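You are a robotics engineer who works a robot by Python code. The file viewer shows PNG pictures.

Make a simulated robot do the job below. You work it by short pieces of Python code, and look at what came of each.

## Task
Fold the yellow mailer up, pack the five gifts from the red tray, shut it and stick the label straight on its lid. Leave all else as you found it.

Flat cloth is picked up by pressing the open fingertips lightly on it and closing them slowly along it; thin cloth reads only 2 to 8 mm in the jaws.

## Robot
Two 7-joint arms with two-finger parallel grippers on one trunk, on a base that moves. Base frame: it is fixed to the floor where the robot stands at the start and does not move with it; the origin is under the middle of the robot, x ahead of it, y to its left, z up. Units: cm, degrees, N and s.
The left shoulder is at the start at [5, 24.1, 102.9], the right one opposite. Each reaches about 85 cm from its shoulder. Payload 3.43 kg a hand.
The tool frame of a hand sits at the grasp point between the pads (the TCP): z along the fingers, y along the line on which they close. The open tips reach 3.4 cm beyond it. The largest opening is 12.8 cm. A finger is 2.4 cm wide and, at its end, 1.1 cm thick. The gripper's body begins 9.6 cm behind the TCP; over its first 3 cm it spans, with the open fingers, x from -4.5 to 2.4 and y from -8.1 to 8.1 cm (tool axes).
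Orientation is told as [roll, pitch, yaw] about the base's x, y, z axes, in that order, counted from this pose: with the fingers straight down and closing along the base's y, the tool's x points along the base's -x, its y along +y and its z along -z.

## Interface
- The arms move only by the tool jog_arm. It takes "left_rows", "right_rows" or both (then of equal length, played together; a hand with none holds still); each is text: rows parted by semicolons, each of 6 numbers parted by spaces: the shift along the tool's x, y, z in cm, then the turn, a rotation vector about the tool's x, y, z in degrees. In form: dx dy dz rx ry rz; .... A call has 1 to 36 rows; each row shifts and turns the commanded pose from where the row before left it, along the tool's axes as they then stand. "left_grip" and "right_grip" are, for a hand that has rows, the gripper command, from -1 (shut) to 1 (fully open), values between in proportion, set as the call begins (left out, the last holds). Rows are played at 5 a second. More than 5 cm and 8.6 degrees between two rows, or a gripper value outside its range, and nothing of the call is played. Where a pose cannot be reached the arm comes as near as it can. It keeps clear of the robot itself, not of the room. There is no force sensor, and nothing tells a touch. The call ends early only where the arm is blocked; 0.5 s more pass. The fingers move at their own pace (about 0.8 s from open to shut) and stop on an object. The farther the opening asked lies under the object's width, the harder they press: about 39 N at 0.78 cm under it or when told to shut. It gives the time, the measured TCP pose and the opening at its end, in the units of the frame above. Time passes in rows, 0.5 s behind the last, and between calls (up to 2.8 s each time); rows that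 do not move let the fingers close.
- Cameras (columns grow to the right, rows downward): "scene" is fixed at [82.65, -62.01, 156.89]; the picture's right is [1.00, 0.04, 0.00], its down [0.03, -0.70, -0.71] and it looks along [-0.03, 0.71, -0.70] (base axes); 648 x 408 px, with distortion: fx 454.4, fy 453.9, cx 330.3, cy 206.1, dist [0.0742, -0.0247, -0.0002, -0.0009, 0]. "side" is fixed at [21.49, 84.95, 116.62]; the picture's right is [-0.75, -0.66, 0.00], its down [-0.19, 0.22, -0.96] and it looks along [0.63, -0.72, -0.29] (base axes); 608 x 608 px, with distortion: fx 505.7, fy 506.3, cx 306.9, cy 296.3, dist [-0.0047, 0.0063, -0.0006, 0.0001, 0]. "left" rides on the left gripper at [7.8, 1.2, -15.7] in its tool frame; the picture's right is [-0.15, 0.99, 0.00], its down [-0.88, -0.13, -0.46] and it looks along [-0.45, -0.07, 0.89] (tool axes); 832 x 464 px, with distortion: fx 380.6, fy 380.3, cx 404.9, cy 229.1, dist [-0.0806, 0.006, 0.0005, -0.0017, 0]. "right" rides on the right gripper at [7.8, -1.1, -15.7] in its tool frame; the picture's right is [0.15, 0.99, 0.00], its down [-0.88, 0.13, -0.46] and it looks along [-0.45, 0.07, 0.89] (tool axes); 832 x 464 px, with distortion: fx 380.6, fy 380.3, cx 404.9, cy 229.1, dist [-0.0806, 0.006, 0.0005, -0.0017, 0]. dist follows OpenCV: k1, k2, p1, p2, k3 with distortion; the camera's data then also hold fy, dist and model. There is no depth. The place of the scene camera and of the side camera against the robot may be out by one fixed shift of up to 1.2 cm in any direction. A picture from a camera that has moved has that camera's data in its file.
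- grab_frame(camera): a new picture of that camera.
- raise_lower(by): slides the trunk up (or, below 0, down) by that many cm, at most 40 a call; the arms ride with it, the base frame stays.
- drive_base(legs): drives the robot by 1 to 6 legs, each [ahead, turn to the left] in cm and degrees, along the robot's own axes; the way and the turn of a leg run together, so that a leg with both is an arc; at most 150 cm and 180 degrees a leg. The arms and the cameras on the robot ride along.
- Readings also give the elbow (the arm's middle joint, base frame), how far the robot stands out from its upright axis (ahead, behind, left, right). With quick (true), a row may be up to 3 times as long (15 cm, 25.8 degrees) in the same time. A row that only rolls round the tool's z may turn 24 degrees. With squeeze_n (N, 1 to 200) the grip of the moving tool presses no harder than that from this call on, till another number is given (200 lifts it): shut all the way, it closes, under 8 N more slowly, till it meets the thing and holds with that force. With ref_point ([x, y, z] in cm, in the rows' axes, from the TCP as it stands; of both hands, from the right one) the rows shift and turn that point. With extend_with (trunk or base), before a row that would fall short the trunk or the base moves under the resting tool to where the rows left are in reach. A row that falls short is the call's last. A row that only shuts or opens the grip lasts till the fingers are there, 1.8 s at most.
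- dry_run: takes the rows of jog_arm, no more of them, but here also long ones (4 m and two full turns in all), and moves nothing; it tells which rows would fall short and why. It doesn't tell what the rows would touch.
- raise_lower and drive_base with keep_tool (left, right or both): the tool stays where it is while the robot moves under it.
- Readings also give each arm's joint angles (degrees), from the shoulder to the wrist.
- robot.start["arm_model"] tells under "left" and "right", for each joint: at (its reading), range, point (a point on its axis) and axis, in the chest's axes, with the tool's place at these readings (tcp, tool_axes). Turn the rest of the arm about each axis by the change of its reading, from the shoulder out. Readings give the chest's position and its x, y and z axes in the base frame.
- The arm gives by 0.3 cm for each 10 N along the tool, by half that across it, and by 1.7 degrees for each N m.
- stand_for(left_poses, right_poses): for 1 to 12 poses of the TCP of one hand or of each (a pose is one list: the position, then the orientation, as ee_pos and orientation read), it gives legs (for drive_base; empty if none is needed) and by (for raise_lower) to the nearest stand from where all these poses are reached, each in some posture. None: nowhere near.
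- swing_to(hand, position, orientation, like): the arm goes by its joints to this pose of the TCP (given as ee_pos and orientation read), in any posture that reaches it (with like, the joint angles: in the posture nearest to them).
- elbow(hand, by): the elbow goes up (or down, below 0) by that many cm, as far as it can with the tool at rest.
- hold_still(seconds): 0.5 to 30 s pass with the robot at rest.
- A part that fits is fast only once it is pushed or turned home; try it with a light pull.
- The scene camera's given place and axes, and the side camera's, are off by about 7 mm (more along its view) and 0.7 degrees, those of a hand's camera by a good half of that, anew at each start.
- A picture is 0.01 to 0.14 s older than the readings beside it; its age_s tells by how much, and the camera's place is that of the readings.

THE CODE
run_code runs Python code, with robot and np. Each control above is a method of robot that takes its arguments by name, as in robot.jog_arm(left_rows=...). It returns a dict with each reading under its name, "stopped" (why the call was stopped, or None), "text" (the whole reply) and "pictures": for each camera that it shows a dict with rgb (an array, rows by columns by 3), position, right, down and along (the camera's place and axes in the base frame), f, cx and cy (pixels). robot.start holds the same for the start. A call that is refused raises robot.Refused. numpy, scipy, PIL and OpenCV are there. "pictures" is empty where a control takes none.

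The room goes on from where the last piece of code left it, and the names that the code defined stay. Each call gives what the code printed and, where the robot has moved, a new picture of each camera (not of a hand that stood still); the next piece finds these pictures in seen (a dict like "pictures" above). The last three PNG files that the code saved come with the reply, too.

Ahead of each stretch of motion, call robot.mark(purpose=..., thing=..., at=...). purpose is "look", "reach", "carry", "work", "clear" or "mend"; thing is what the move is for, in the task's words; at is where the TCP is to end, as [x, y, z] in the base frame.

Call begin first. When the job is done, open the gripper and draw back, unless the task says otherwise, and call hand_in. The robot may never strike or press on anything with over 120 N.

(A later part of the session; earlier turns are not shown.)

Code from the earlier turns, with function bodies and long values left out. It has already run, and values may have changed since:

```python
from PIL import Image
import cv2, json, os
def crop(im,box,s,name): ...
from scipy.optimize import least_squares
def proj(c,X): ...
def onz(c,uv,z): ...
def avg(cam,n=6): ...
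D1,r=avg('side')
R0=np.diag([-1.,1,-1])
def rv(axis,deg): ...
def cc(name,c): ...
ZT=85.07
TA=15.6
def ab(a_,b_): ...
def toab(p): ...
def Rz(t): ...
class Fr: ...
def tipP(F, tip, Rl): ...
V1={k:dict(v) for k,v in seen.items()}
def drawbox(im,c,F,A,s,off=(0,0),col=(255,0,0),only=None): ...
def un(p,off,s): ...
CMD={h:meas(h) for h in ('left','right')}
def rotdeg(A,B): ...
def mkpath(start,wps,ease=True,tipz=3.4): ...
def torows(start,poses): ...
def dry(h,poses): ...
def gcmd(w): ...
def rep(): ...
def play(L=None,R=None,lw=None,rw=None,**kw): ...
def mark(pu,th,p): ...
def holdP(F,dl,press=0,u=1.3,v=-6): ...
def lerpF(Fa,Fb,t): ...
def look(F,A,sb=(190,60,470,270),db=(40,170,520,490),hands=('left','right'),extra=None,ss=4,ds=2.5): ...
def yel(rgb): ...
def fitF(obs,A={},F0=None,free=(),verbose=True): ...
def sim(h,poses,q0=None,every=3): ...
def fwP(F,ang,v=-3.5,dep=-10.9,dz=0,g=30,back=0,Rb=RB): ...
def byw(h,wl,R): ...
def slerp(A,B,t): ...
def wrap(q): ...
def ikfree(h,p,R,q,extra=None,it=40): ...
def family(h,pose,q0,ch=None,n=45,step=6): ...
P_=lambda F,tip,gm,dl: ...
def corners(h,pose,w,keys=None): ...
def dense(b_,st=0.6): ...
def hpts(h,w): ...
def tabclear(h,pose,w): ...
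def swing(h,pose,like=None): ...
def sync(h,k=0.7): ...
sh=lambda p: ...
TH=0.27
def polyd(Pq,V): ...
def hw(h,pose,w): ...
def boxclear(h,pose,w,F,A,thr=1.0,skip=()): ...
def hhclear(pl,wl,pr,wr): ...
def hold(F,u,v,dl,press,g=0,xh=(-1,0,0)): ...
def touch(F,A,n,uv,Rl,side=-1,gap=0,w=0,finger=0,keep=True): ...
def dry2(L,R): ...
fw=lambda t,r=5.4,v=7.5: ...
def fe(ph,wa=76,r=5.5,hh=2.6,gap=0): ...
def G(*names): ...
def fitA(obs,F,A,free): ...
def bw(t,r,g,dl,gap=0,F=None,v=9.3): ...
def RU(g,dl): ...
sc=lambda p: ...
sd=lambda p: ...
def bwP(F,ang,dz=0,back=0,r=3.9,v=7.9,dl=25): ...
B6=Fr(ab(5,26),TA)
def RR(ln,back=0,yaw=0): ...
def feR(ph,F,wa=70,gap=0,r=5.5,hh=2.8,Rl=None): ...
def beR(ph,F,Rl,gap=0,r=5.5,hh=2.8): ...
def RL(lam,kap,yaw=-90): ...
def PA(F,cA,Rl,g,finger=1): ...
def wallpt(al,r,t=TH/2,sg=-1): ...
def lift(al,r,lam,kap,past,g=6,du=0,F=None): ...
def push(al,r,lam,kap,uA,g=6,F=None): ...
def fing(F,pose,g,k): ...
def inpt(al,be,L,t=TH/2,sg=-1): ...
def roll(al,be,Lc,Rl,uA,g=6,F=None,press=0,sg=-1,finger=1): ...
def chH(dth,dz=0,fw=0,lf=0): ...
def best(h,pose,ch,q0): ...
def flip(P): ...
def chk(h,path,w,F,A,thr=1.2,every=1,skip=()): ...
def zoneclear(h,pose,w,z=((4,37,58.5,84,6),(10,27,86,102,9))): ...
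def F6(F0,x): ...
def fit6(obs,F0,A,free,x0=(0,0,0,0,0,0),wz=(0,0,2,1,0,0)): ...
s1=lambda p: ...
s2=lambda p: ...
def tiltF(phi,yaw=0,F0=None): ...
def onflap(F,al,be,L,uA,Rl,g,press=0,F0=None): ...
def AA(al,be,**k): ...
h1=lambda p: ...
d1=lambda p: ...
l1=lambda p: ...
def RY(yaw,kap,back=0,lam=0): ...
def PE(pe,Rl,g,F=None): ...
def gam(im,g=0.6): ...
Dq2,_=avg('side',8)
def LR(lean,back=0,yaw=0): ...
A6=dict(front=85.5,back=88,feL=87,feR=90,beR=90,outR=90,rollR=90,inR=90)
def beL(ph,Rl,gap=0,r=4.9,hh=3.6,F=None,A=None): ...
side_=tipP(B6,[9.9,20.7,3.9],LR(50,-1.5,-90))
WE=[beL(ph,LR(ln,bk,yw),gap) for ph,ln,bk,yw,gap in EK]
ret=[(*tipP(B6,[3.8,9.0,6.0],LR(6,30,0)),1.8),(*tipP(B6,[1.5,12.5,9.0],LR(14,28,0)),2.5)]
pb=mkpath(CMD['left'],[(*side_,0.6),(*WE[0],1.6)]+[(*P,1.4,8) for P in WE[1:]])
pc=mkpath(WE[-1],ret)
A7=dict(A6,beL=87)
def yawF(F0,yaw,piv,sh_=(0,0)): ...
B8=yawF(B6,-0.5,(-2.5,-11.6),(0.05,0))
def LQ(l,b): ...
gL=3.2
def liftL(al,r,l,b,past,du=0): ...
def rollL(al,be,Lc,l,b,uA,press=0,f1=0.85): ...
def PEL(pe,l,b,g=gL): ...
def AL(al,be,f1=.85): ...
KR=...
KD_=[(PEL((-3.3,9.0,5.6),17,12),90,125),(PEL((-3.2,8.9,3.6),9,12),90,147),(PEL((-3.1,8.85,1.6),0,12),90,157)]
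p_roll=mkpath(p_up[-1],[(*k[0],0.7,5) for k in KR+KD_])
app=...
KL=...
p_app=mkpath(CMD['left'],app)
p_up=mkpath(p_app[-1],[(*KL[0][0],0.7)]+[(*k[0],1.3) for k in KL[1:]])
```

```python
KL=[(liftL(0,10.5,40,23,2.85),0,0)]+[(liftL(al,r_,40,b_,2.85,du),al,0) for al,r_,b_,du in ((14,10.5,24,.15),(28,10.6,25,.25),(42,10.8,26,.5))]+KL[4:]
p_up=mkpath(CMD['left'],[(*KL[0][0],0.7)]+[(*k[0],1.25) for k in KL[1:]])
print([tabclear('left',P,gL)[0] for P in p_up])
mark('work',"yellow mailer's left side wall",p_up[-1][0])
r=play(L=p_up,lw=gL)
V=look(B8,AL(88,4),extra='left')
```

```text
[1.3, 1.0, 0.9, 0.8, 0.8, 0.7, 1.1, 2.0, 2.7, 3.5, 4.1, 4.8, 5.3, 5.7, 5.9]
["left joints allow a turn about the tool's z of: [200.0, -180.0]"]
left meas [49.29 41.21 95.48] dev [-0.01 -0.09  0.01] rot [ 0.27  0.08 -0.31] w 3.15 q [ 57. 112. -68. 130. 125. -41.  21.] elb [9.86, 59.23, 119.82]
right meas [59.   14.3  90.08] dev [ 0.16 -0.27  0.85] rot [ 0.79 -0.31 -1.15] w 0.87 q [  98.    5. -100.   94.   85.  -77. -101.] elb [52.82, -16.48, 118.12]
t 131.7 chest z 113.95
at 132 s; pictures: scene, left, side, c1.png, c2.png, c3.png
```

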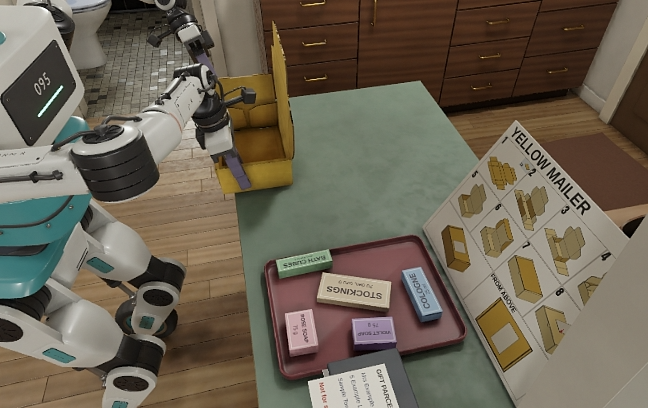

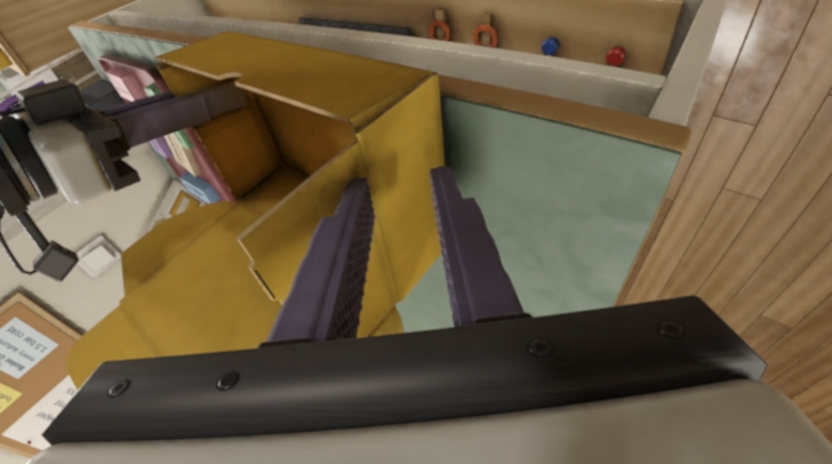

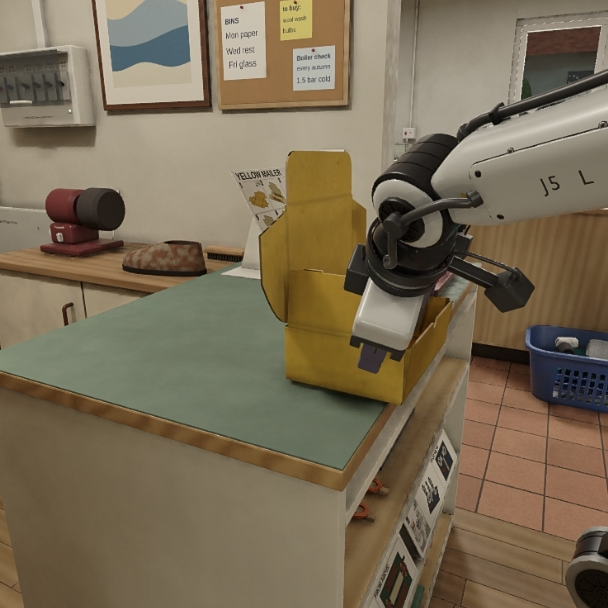

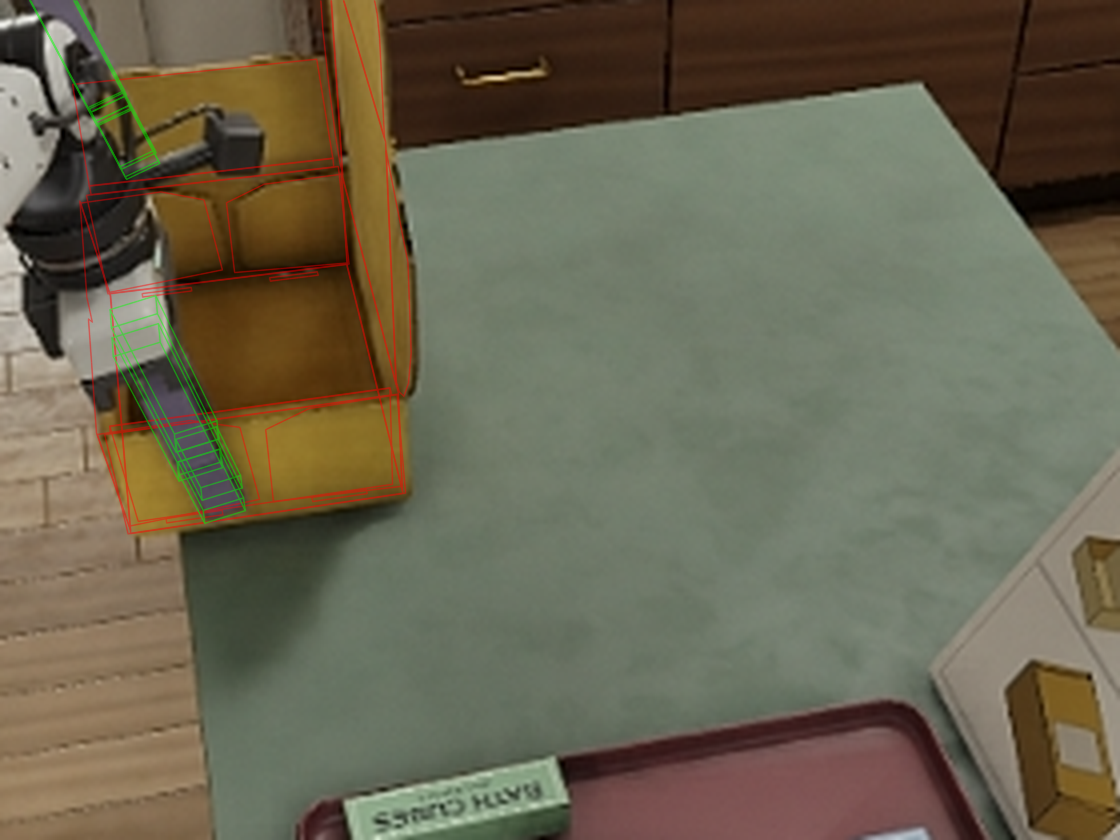

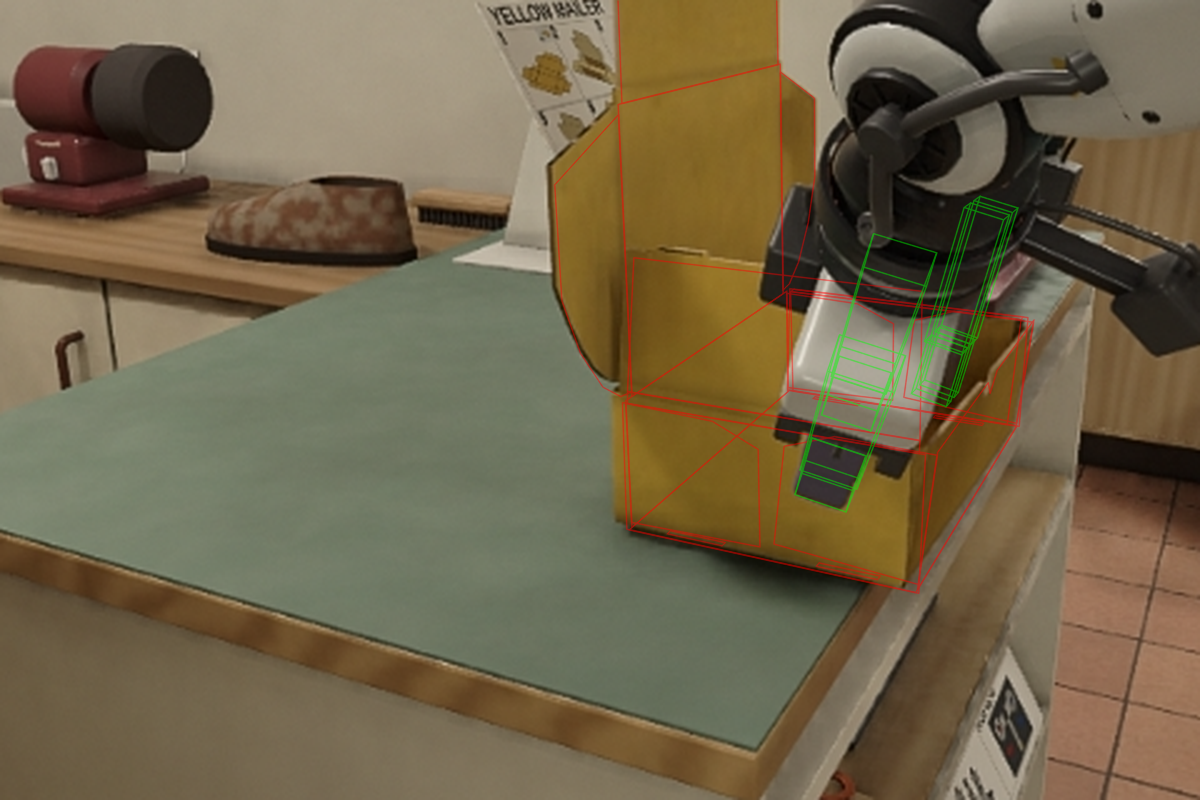

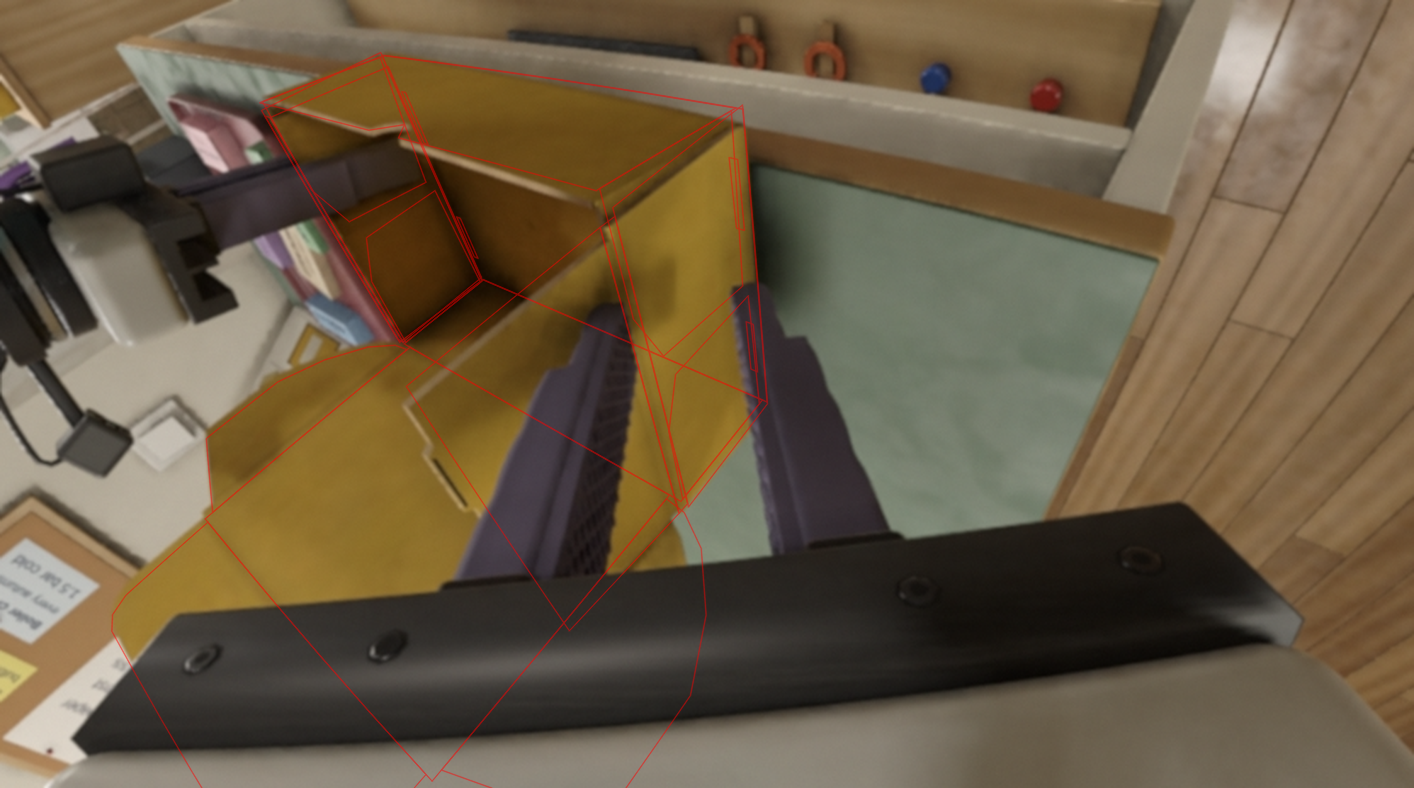

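```python
KR=[(rollL(90,be,Lc,l,b_,uA,0.15),90,be) for be,Lc,l,b_,uA in ((25,1.75,38,17,-4.2),(45,2.15,33,15,-3.9),(65,2.5,26,13,-3.7),(88,2.8,20,12,-3.5))]
p_roll=mkpath(CMD['left'],[(*k[0],0.7,5) for k in KR+KD_])
r=dry('left',p_roll)
if r['text'].startswith('every'):
    mark('work',"yellow mailer's left inner wall",p_roll[-1][0])
    r=play(L=p_roll,lw=gL)
    V=look(B8,AL(90,157),extra='left')
```

```text
every row is in reach
["left joints allow a turn about the tool's z of: [240.0, -100.0]"]
left meas [52.72 35.82 90.68] dev [0.16 0.1  0.45] rot [ 0.17 -0.26 -0.08] w 3.33 q [  58.   64.  -54.  131.   72. -100.   71.] elb [31.16, 58.14, 107.03]
right meas [59.02 14.33 90.08] dev [ 0.18 -0.24  0.85] rot [ 0.29 -0.34 -1.16] w 0.87 q [  98.    5. -100.   94.   85.  -77. -101.] elb [52.72, -16.41, 118.12]
t 135.2 chest z 113.95
at 135 s; pictures: scene, left, side, c1.png, c2.png, c3.png
```

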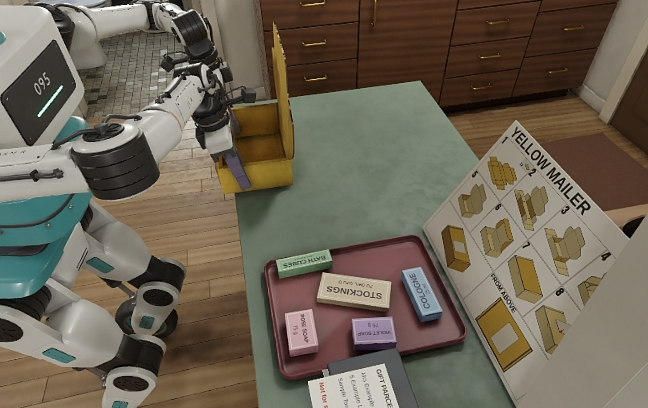

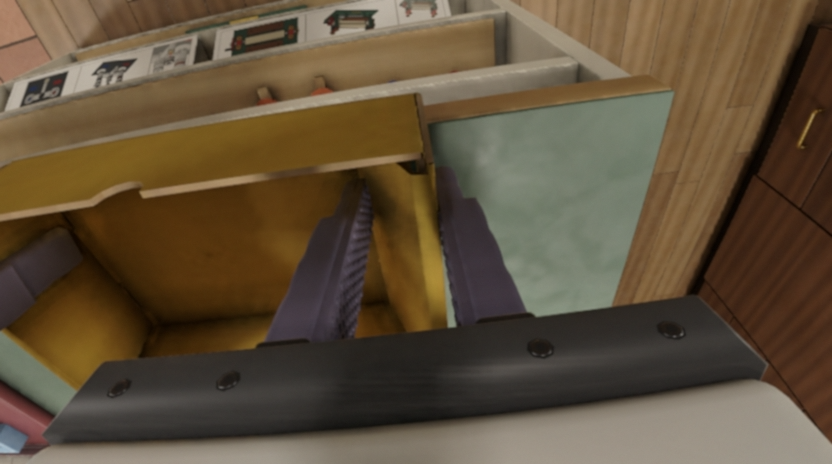

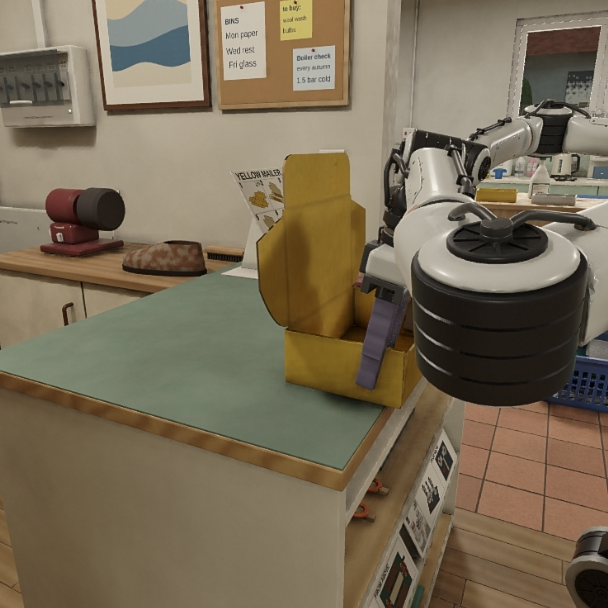

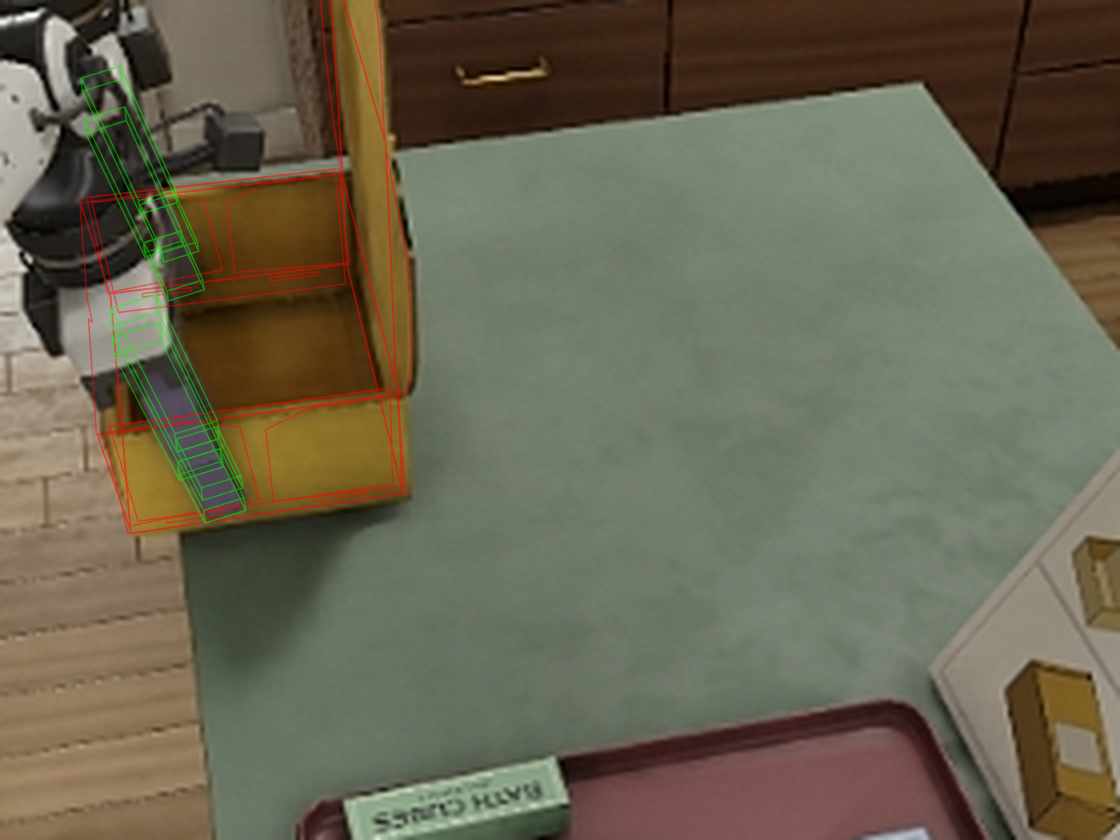

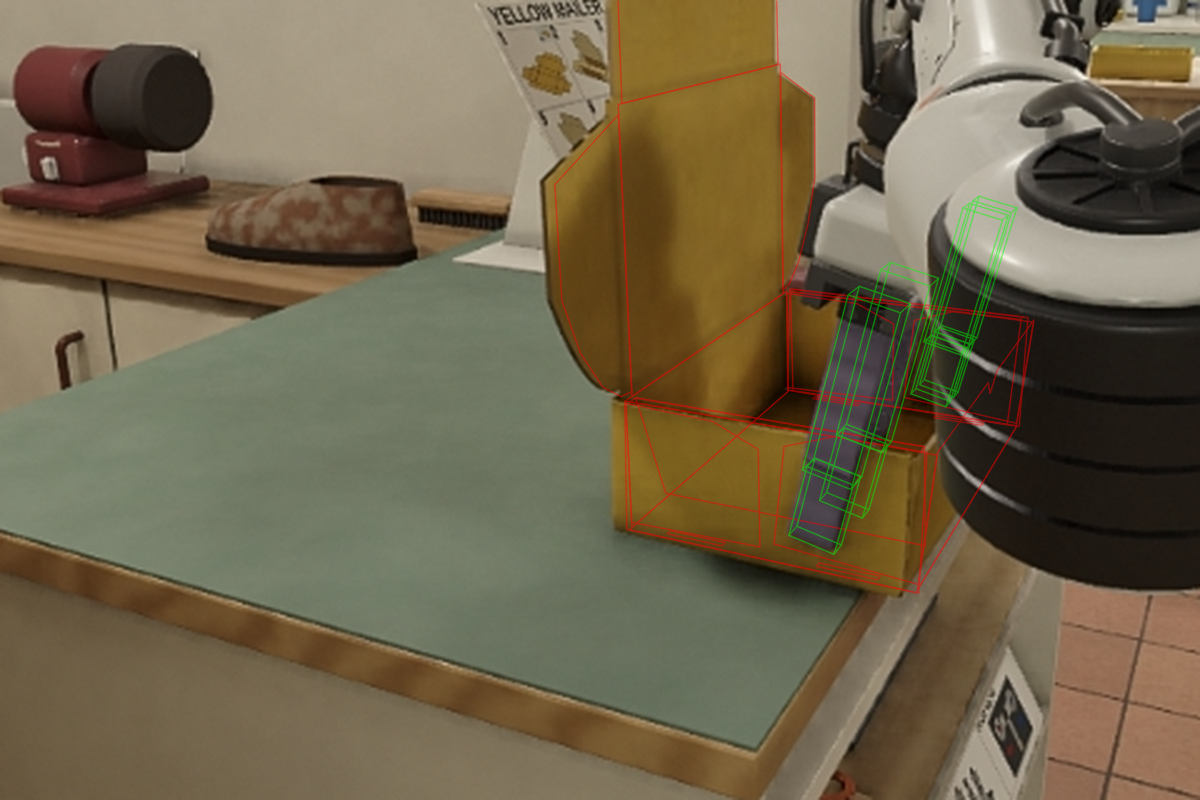

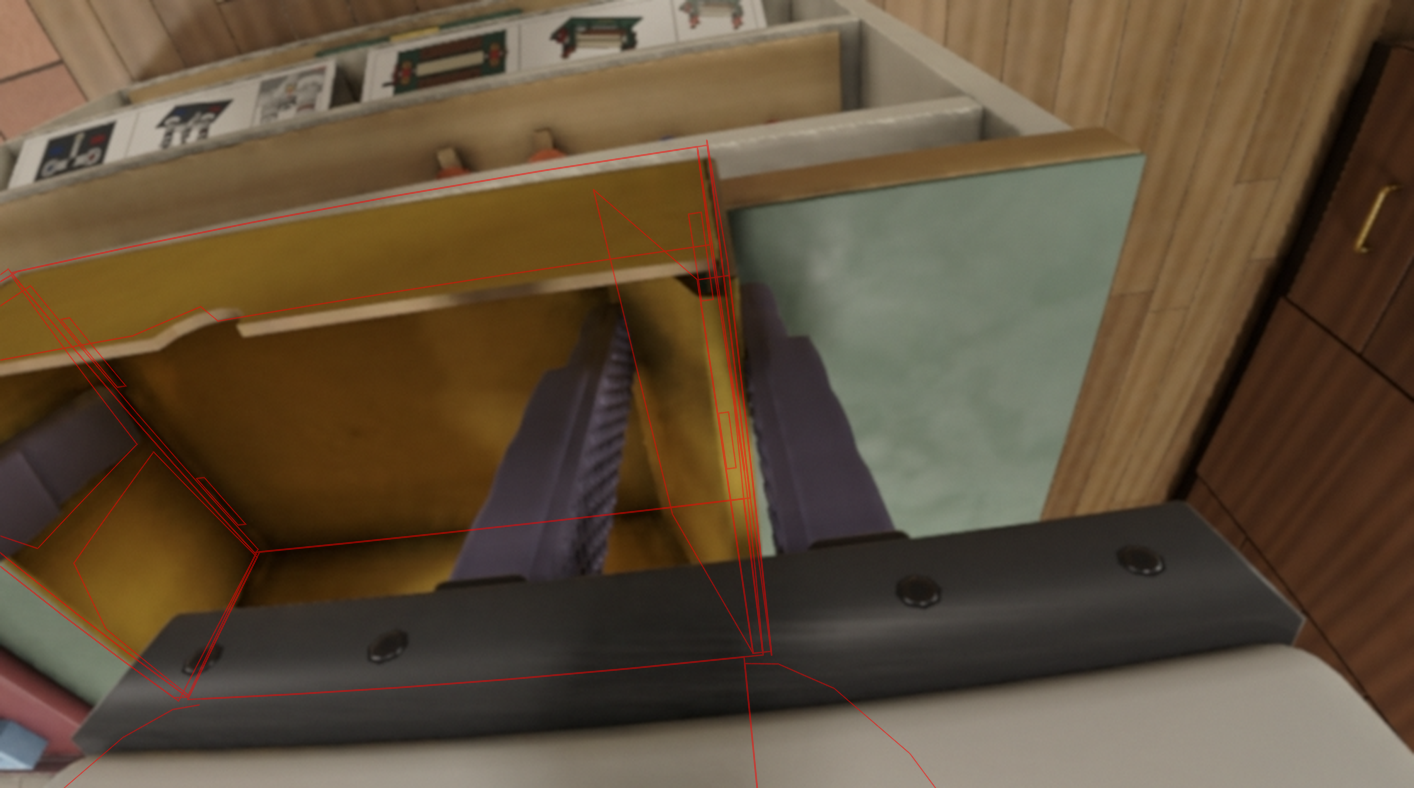

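```python
PINL=tipP(B8,[-3.0,11.5,1.9],LQ(0,12))
pathL=[(CMD['left'][0]*0.45+PINL[0]*0.55,PINL[1]),PINL,PINL,PINL,PINL]
mark('work',"tabs of the mailer's left wall",PINL[0])
r=play(L=pathL,lw=0,squeeze_n=200)
B9=yawF(B8,-0.9,(-2.5,-11.6),(0.1,-0.1))
A8=dict(AL(90,180),rollL=90,inL=90,feL=90,beL=90,front=87,back=88)
V=look(B9,A8,extra='left')
```

```text
["left joints allow a turn about the tool's z of: [240.0, -110.0]"]
left meas [52.37 36.88 90.77] dev [-0.01  0.12  0.24] rot [ 0.27 -0.24 -0.46] w 0.86 q [ 57.  67. -54. 131.  73. -98.  69.] elb [30.09, 58.7, 107.51]
right meas [59.05 14.26 90.08] dev [ 0.21 -0.31  0.85] rot [ 0.29 -0.34 -1.16] w 0.87 q [  98.    5. -100.   94.   85.  -77. -101.] elb [52.72, -16.41, 118.12]
t 136.3 chest z 113.95
at 136 s; pictures: scene, left, side, c1.png, c2.png, c3.png
```

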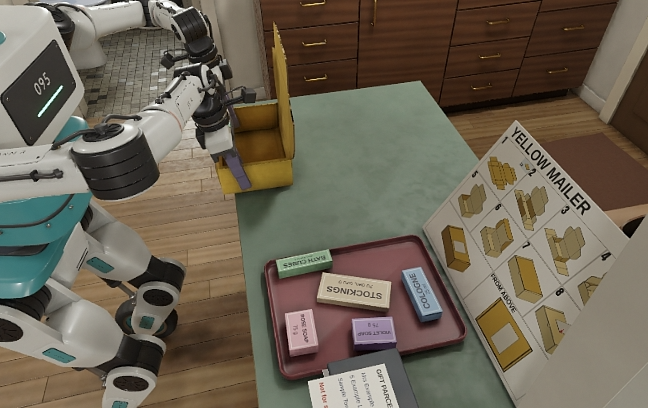

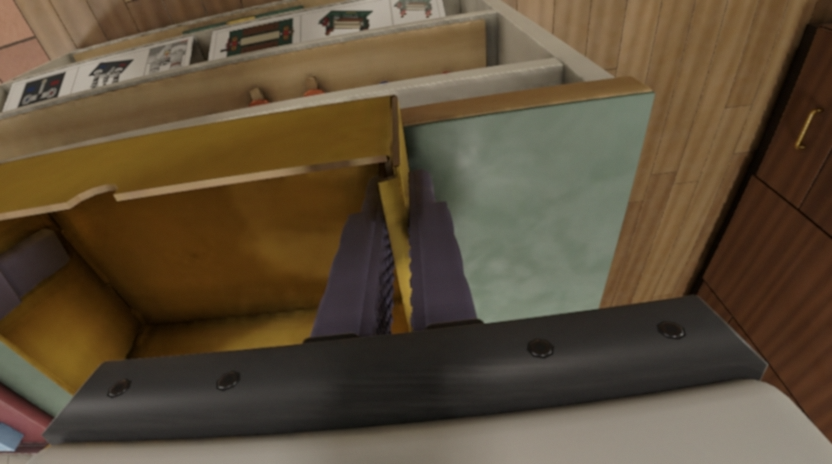

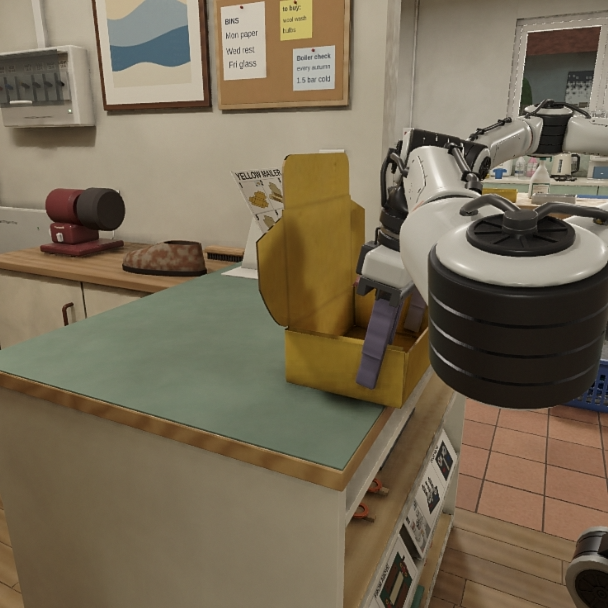

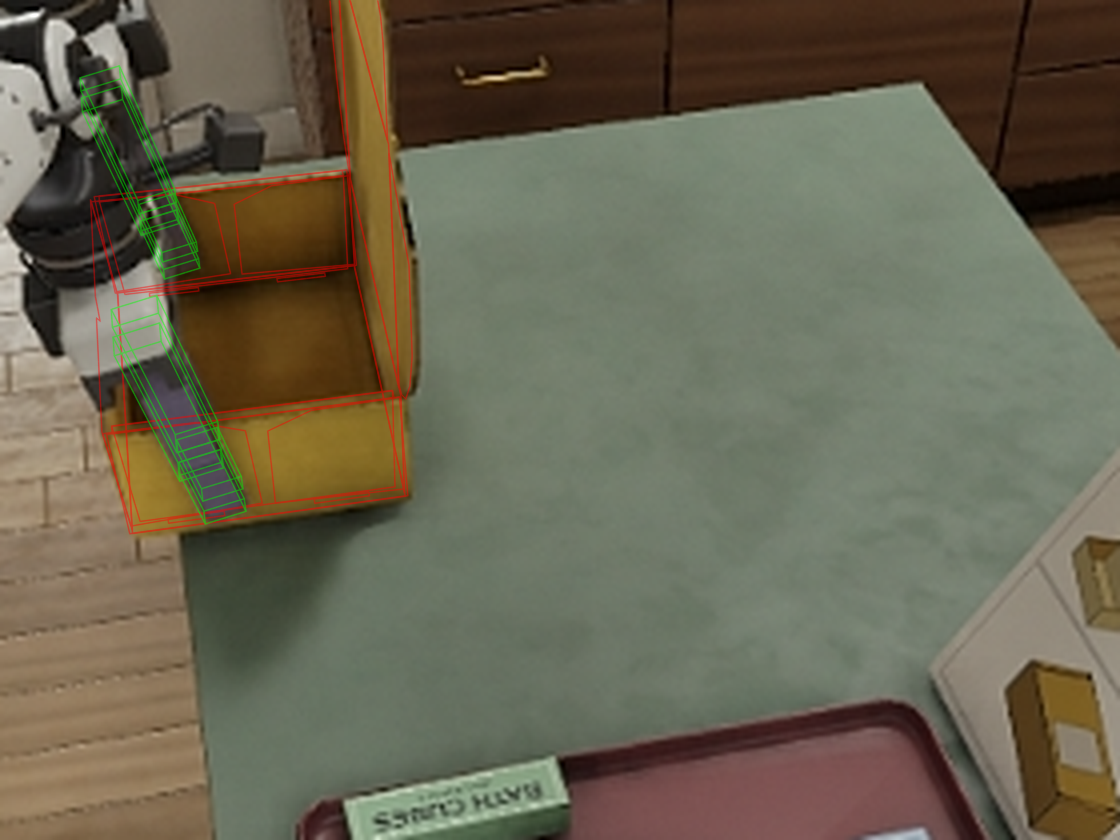

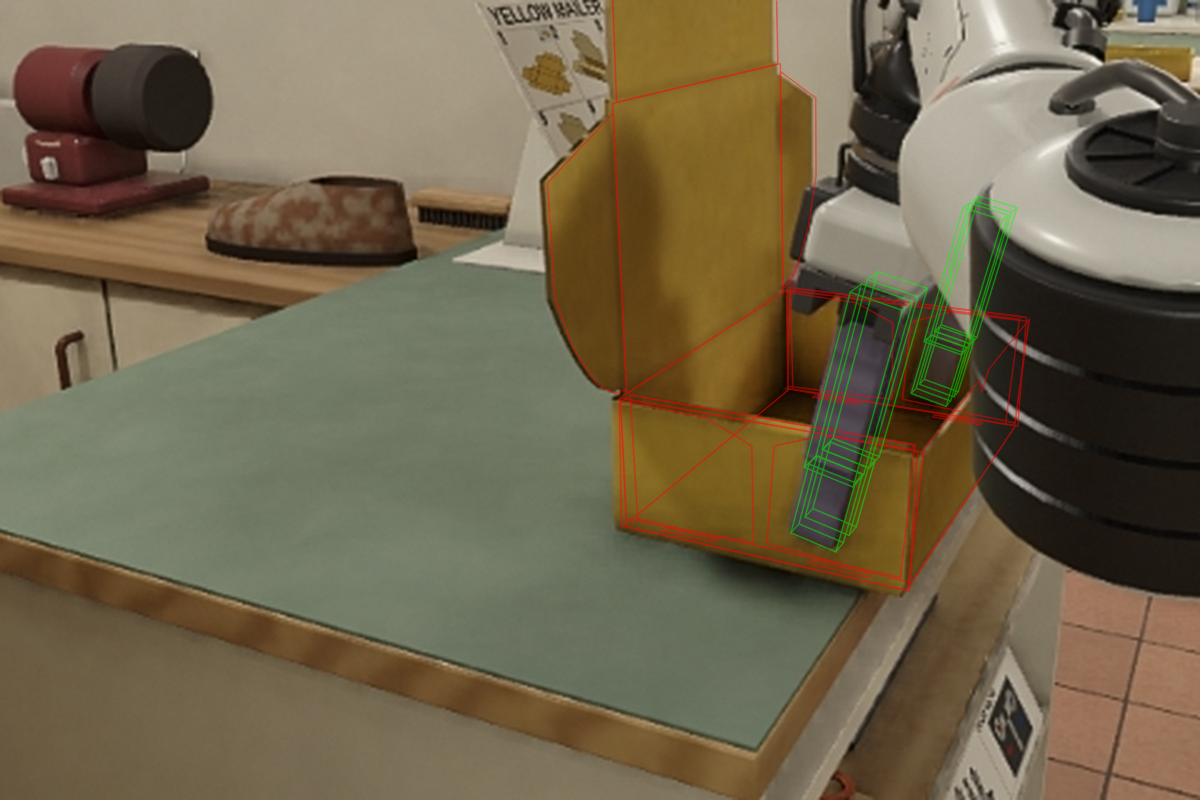

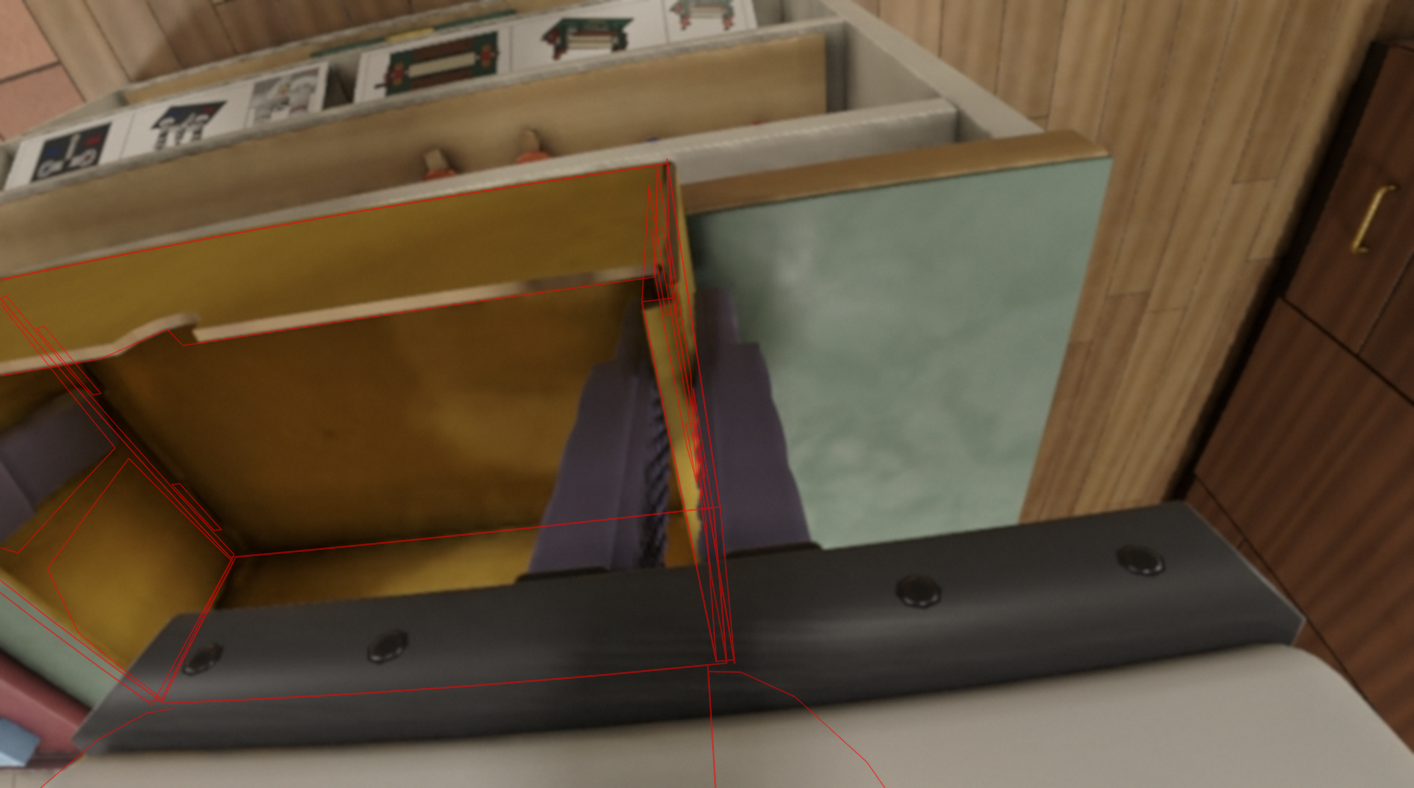

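```python
Sg,_=avg('scene',12)
crop(Sg['rgb'],(255,225,475,385),6,'c1.png')
print(type(V1),V1.keys() if hasattr(V1,'keys') else None)
crop(D1['rgb'],(300,220,480,310),7,'c2.png')
Image.fromarray(V1['right']['rgb']).resize((1414,788),Image.LANCZOS).save('c3.png')
```

```text
<class 'dict'> dict_keys(['scene', 'right', 'left', 'side'])
at 136 s; pictures: c1.png, c2.png, c3.png
```

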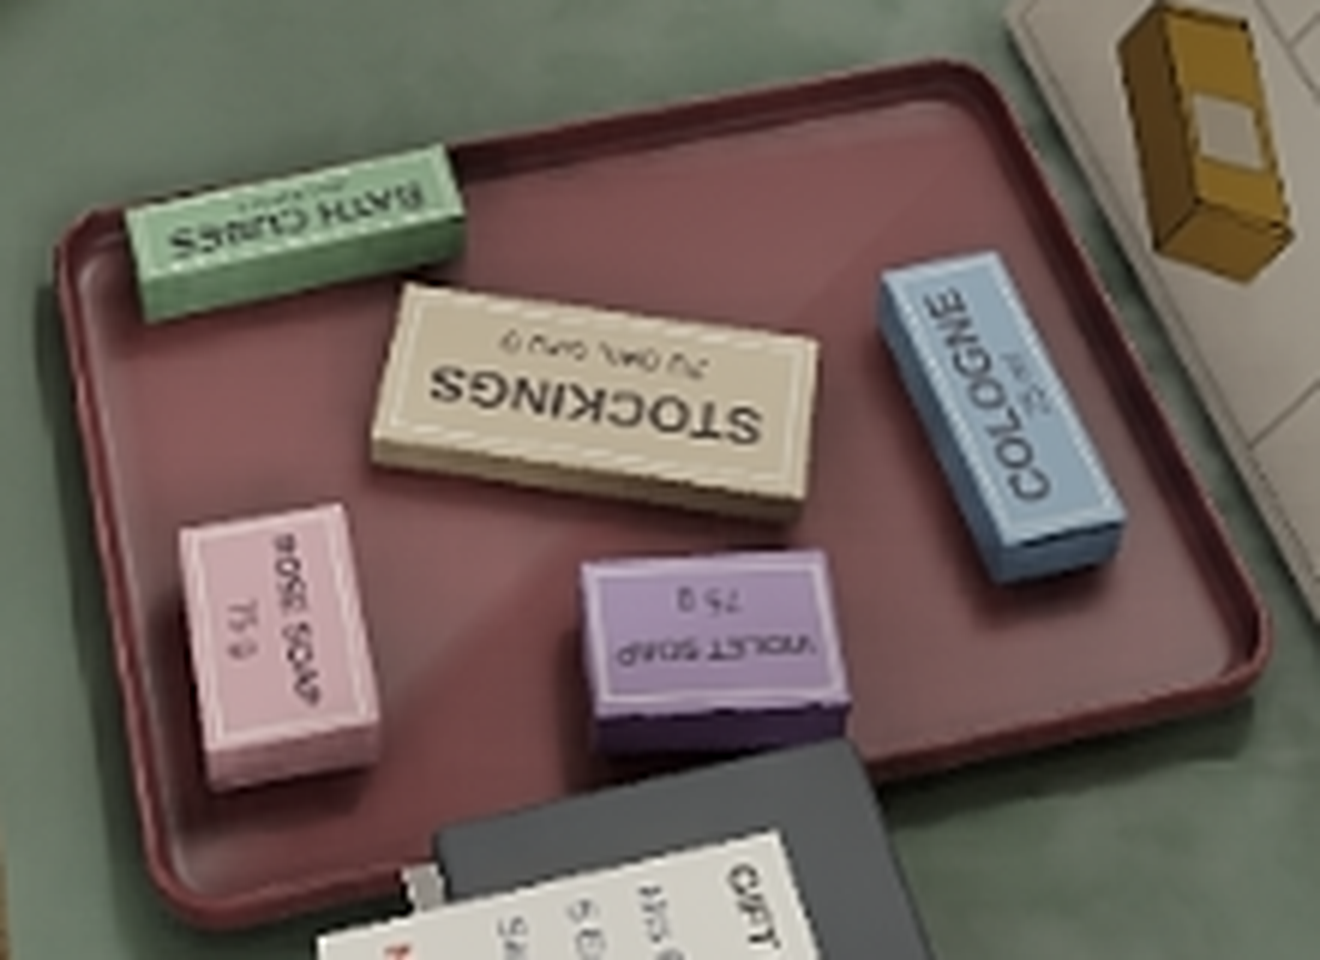

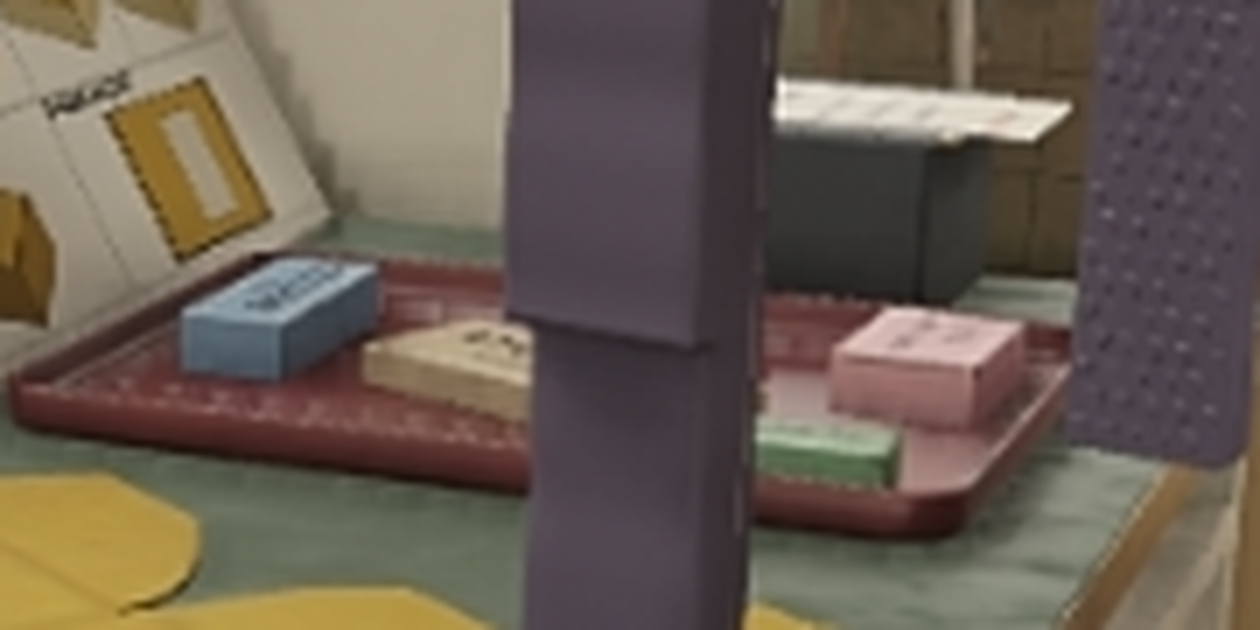

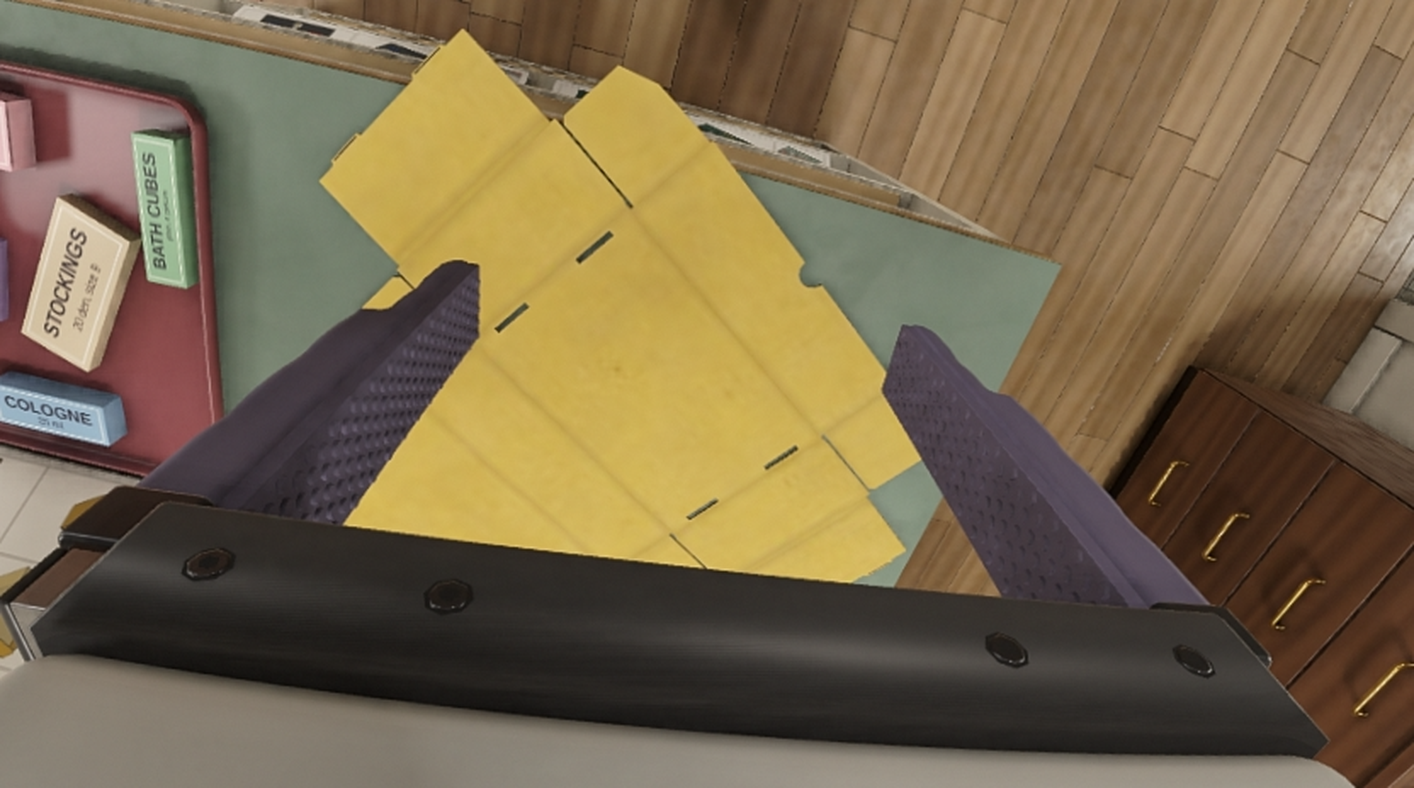

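```python
g1=lambda p:un(p,(255,225),6); g2=lambda p:un(p,(300,220),7)
cS,cD,cR=cc('scene',Sg),cc('side',D1),cc('right',V1['right'])
GO={'bath':dict(S=[(125,210,1),(443,146,1),(466,213,1),(140,283,1),(146,324,0),(463,252,0)],D=[(903,428,1)],R=[(131,133,1),(186,283,1),(146,279,1)]),
'stock':dict(S=[(405,282,1),(819,338,1),(805,500,1),(371,435,1),(371,462,0),(800,526,0)],D=[(364,345,1),(364,385,0)],R=[(59,197,1),(131,237,1),(87,368,1),(21,333,1)]),
'col':dict(S=[(880,273,1),(997,251,1),(1127,517,1),(1000,548,1),(997,587,0),(1116,560,0),(878,312,0)],D=[(181,315,1),(280,321,1),(379,265,1),(283,259,1),(184,374,0),(281,380,0)],R=[(106,404,1),(98,444,1)]),
'violet':dict(S=[(579,565,1),(825,549,1),(850,702,1),(592,719,1),(594,755,0)],D=[],R=[]),
'rose':dict(S=[(178,529,1),(341,504,1),(381,720,1),(207,752,1),(213,793,0),(380,760,0)],D=[(832,355,1),(975,365,1),(1026,320,1),(890,308,1),(830,412,0),(973,428,0)],R=[])}
def cub(x,z0):
    C=np.array([[sx*x[3]/2,sy*x[4]/2,t*x[5]] for t in (0,1) for sx,sy in ((1,1),(1,-1),(-1,-1),(-1,1))]); return C@Rz(x[2]).T+[x[0],x[1],z0]
X0={}
for n,o in GO.items():
    P4=np.array([onz(cS,g1(p[:2]),ZT+3) for p in o['S'][:4]]); e1,e2=P4[1]-P4[0],P4[2]-P4[1]
    if np.linalg.norm(e2)>np.linalg.norm(e1): e1,e2=e2,e1
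    X0[n]=np.r_[P4.mean(0)[:2],np.degrees(np.arctan2(e1[1],e1[0])),np.linalg.norm(e1),np.linalg.norm(e2),2.7]
def gres(x):
    out=[]
    for i,(n,o) in enumerate(GO.items()):
        C=cub(x[1+6*i:7+6*i],x[0])
        for k,c,f,w in (('S',cS,g1,1),('D',cD,g2,.8),('R',cR,sh,.5)):
            for p in o[k]:
                pr=np.array([proj(c,X) for X in C[4*p[2]:4*p[2]+4]])-f(p[:2]); out.append(w*pr[np.linalg.norm(pr,axis=1).argmin()])
    return np.concatenate(out)
s=least_squares(gres,np.r_[ZT+.3,np.concatenate(list(X0.values()))],loss='soft_l1'); print('z0',s.x[0]-ZT,'rms',s.fun.std()); ZG=s.x[0]
GF={n:s.x[1+6*i:7+6*i] for i,n in enumerate(GO)}
for n,x in GF.items(): print(n,x.round(2),'ab',toab(np.r_[x[:2],0]).round(1),'rel yaw',round(x[2]-TA,1))
print(s.fun.round(1))
for nm,p in (('rim FL',(75,225)),('rim BL',(965,62)),('rim BR',(1272,660)),('rim FR',(185,915)),('rim left mid',(700,105)),('rim front mid',(100,560))): print(nm,toab(onz(cS,g1(p),ZT+2.3)).round(1))
```

```text
z0 0.36064125485378895 rms 0.5101676864627984
bath [75.03 -7.69 17.13 10.41  2.89  2.18] ab [11.4 63.4] rel yaw 1.5
stock [ 84.76 -13.47  -7.41  13.03   5.73   1.38] ab [19.2 71.6] rel yaw -23.0
col [ 96.81 -13.63 -73.66   9.98   3.77   2.13] ab [30.8 75. ] rel yaw -89.3
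violet [ 87.99 -22.01   6.16   7.07   4.76   2.03] ab [20.  80.7] rel yaw -9.4
rose [ 75.76 -22.26 -76.7    7.02   4.74   2.08] ab [ 8.2 77.6] rel yaw -92.3
[ 0.1  0.2 -0.3  0.1 -0.4  0.1  0.2 -0.3  0.2 -0.1  0.1  0.7  0.2 -0.1 -0.2 -0.5  0.   1.2  0.6  0.2 -0.   0.3 -0.1  0.6 -0.2 -0.1 -0.3  0.  -0.1
 -0.1 -0.1 -0.2 -0.  -0.3 -0.1 -0.4 -0.3 -0.4 -0.2  1.2  0.3  1.2  0.3 -0.   0.2  0.3 -0.4  0.2 -0.   0.4  0.7 -0.3 -0.5 -0.1 -0.2 -0.  -0.6  0.7
 -0.1 -0.2  0.1  0.3  0.1  0.1  0.1 -0.2 -0.5 -0.2 -0.1  0.4 -0.9  1.   3.8  0.6 -0.2 -0.1 -0.3  0.2  0.3  0.1  0.5 -0.2 -0.3 -0.  -0.1  0.2 -0.2
 -0.2 -0.1  0.3  0.   0.2 -0.2 -0.4  0.3 -0.1  0.1 -0.6 -0.   0.1 -0.   0.1 -0.1 -0.1 -0.1 -0.2 -0.3 -0.1]
rim FL [ 4.5 62.1]
rim BL [34.7 62. ]
rim BR [34.9 84.9]
rim FR [ 4.4 85.3]
rim left mid [25.4 61.8]
rim front mid [ 3.7 74.4]
at 136 s; pictures: none, as the robot has not moved
```

```python
def topT(c,z,a0,a1,b0,b1,s=30):
    """rectified view in table axes: columns b, rows a (far at top)"""
    aa,bb=np.meshgrid(np.arange(a1,a0,-1/s),np.arange(b0,b1,1/s),indexing='ij'); o=np.array(ab(0,0))[:2]; ea=np.array(ab(1,0))[:2]-o; eb=np.array(ab(0,1))[:2]-o
    X=np.concatenate([o+aa[...,None]*ea+bb[...,None]*eb,np.full(aa.shape+(1,),z)],-1); uv=proj(c,X.reshape(-1,3)).reshape(aa.shape+(2,)).astype(np.float32)
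    im=cv2.remap(c['rgb'],uv[...,0],uv[...,1],cv2.INTER_CUBIC); g=im.copy()
    for x in range(int(np.ceil(b0)),int(b1)+1):
        cv2.line(g,(int((x-b0)*s),0),(int((x-b0)*s),im.shape[0]),(255,255,0),1)
    for y in range(int(np.ceil(a0)),int(a1)+1):
        cv2.line(g,(0,int((a1-y)*s)),(im.shape[1],int((a1-y)*s)),(255,255,0),1)
    im=cv2.addWeighted(g,.18,im,.82,0)
    for x in range(int(np.ceil(b0)),int(b1)+1,2): cv2.putText(im,str(x),(int((x-b0)*s)+2,12),0,.42,(255,255,255),1)
    for y in range(int(np.ceil(a0)),int(a1)+1,2): cv2.putText(im,str(y),(2,int((a1-y)*s)-2),0,.42,(255,255,255),1)
    return im
Rq3,_=avg('right',5); cR3=cc('right',Rq3)
ims=[topT(c,ZT+1.5,2,20,58,67,48) for c in (cS,cR,cR3)]
Image.fromarray(np.hstack(ims)).save('c1.png')
Dg,_=avg('side',8); crop(Dq2['rgb'],(355,225,470,300),11,'c2.png')
```

```text
at 136 s; pictures: c1.png, c2.png
```

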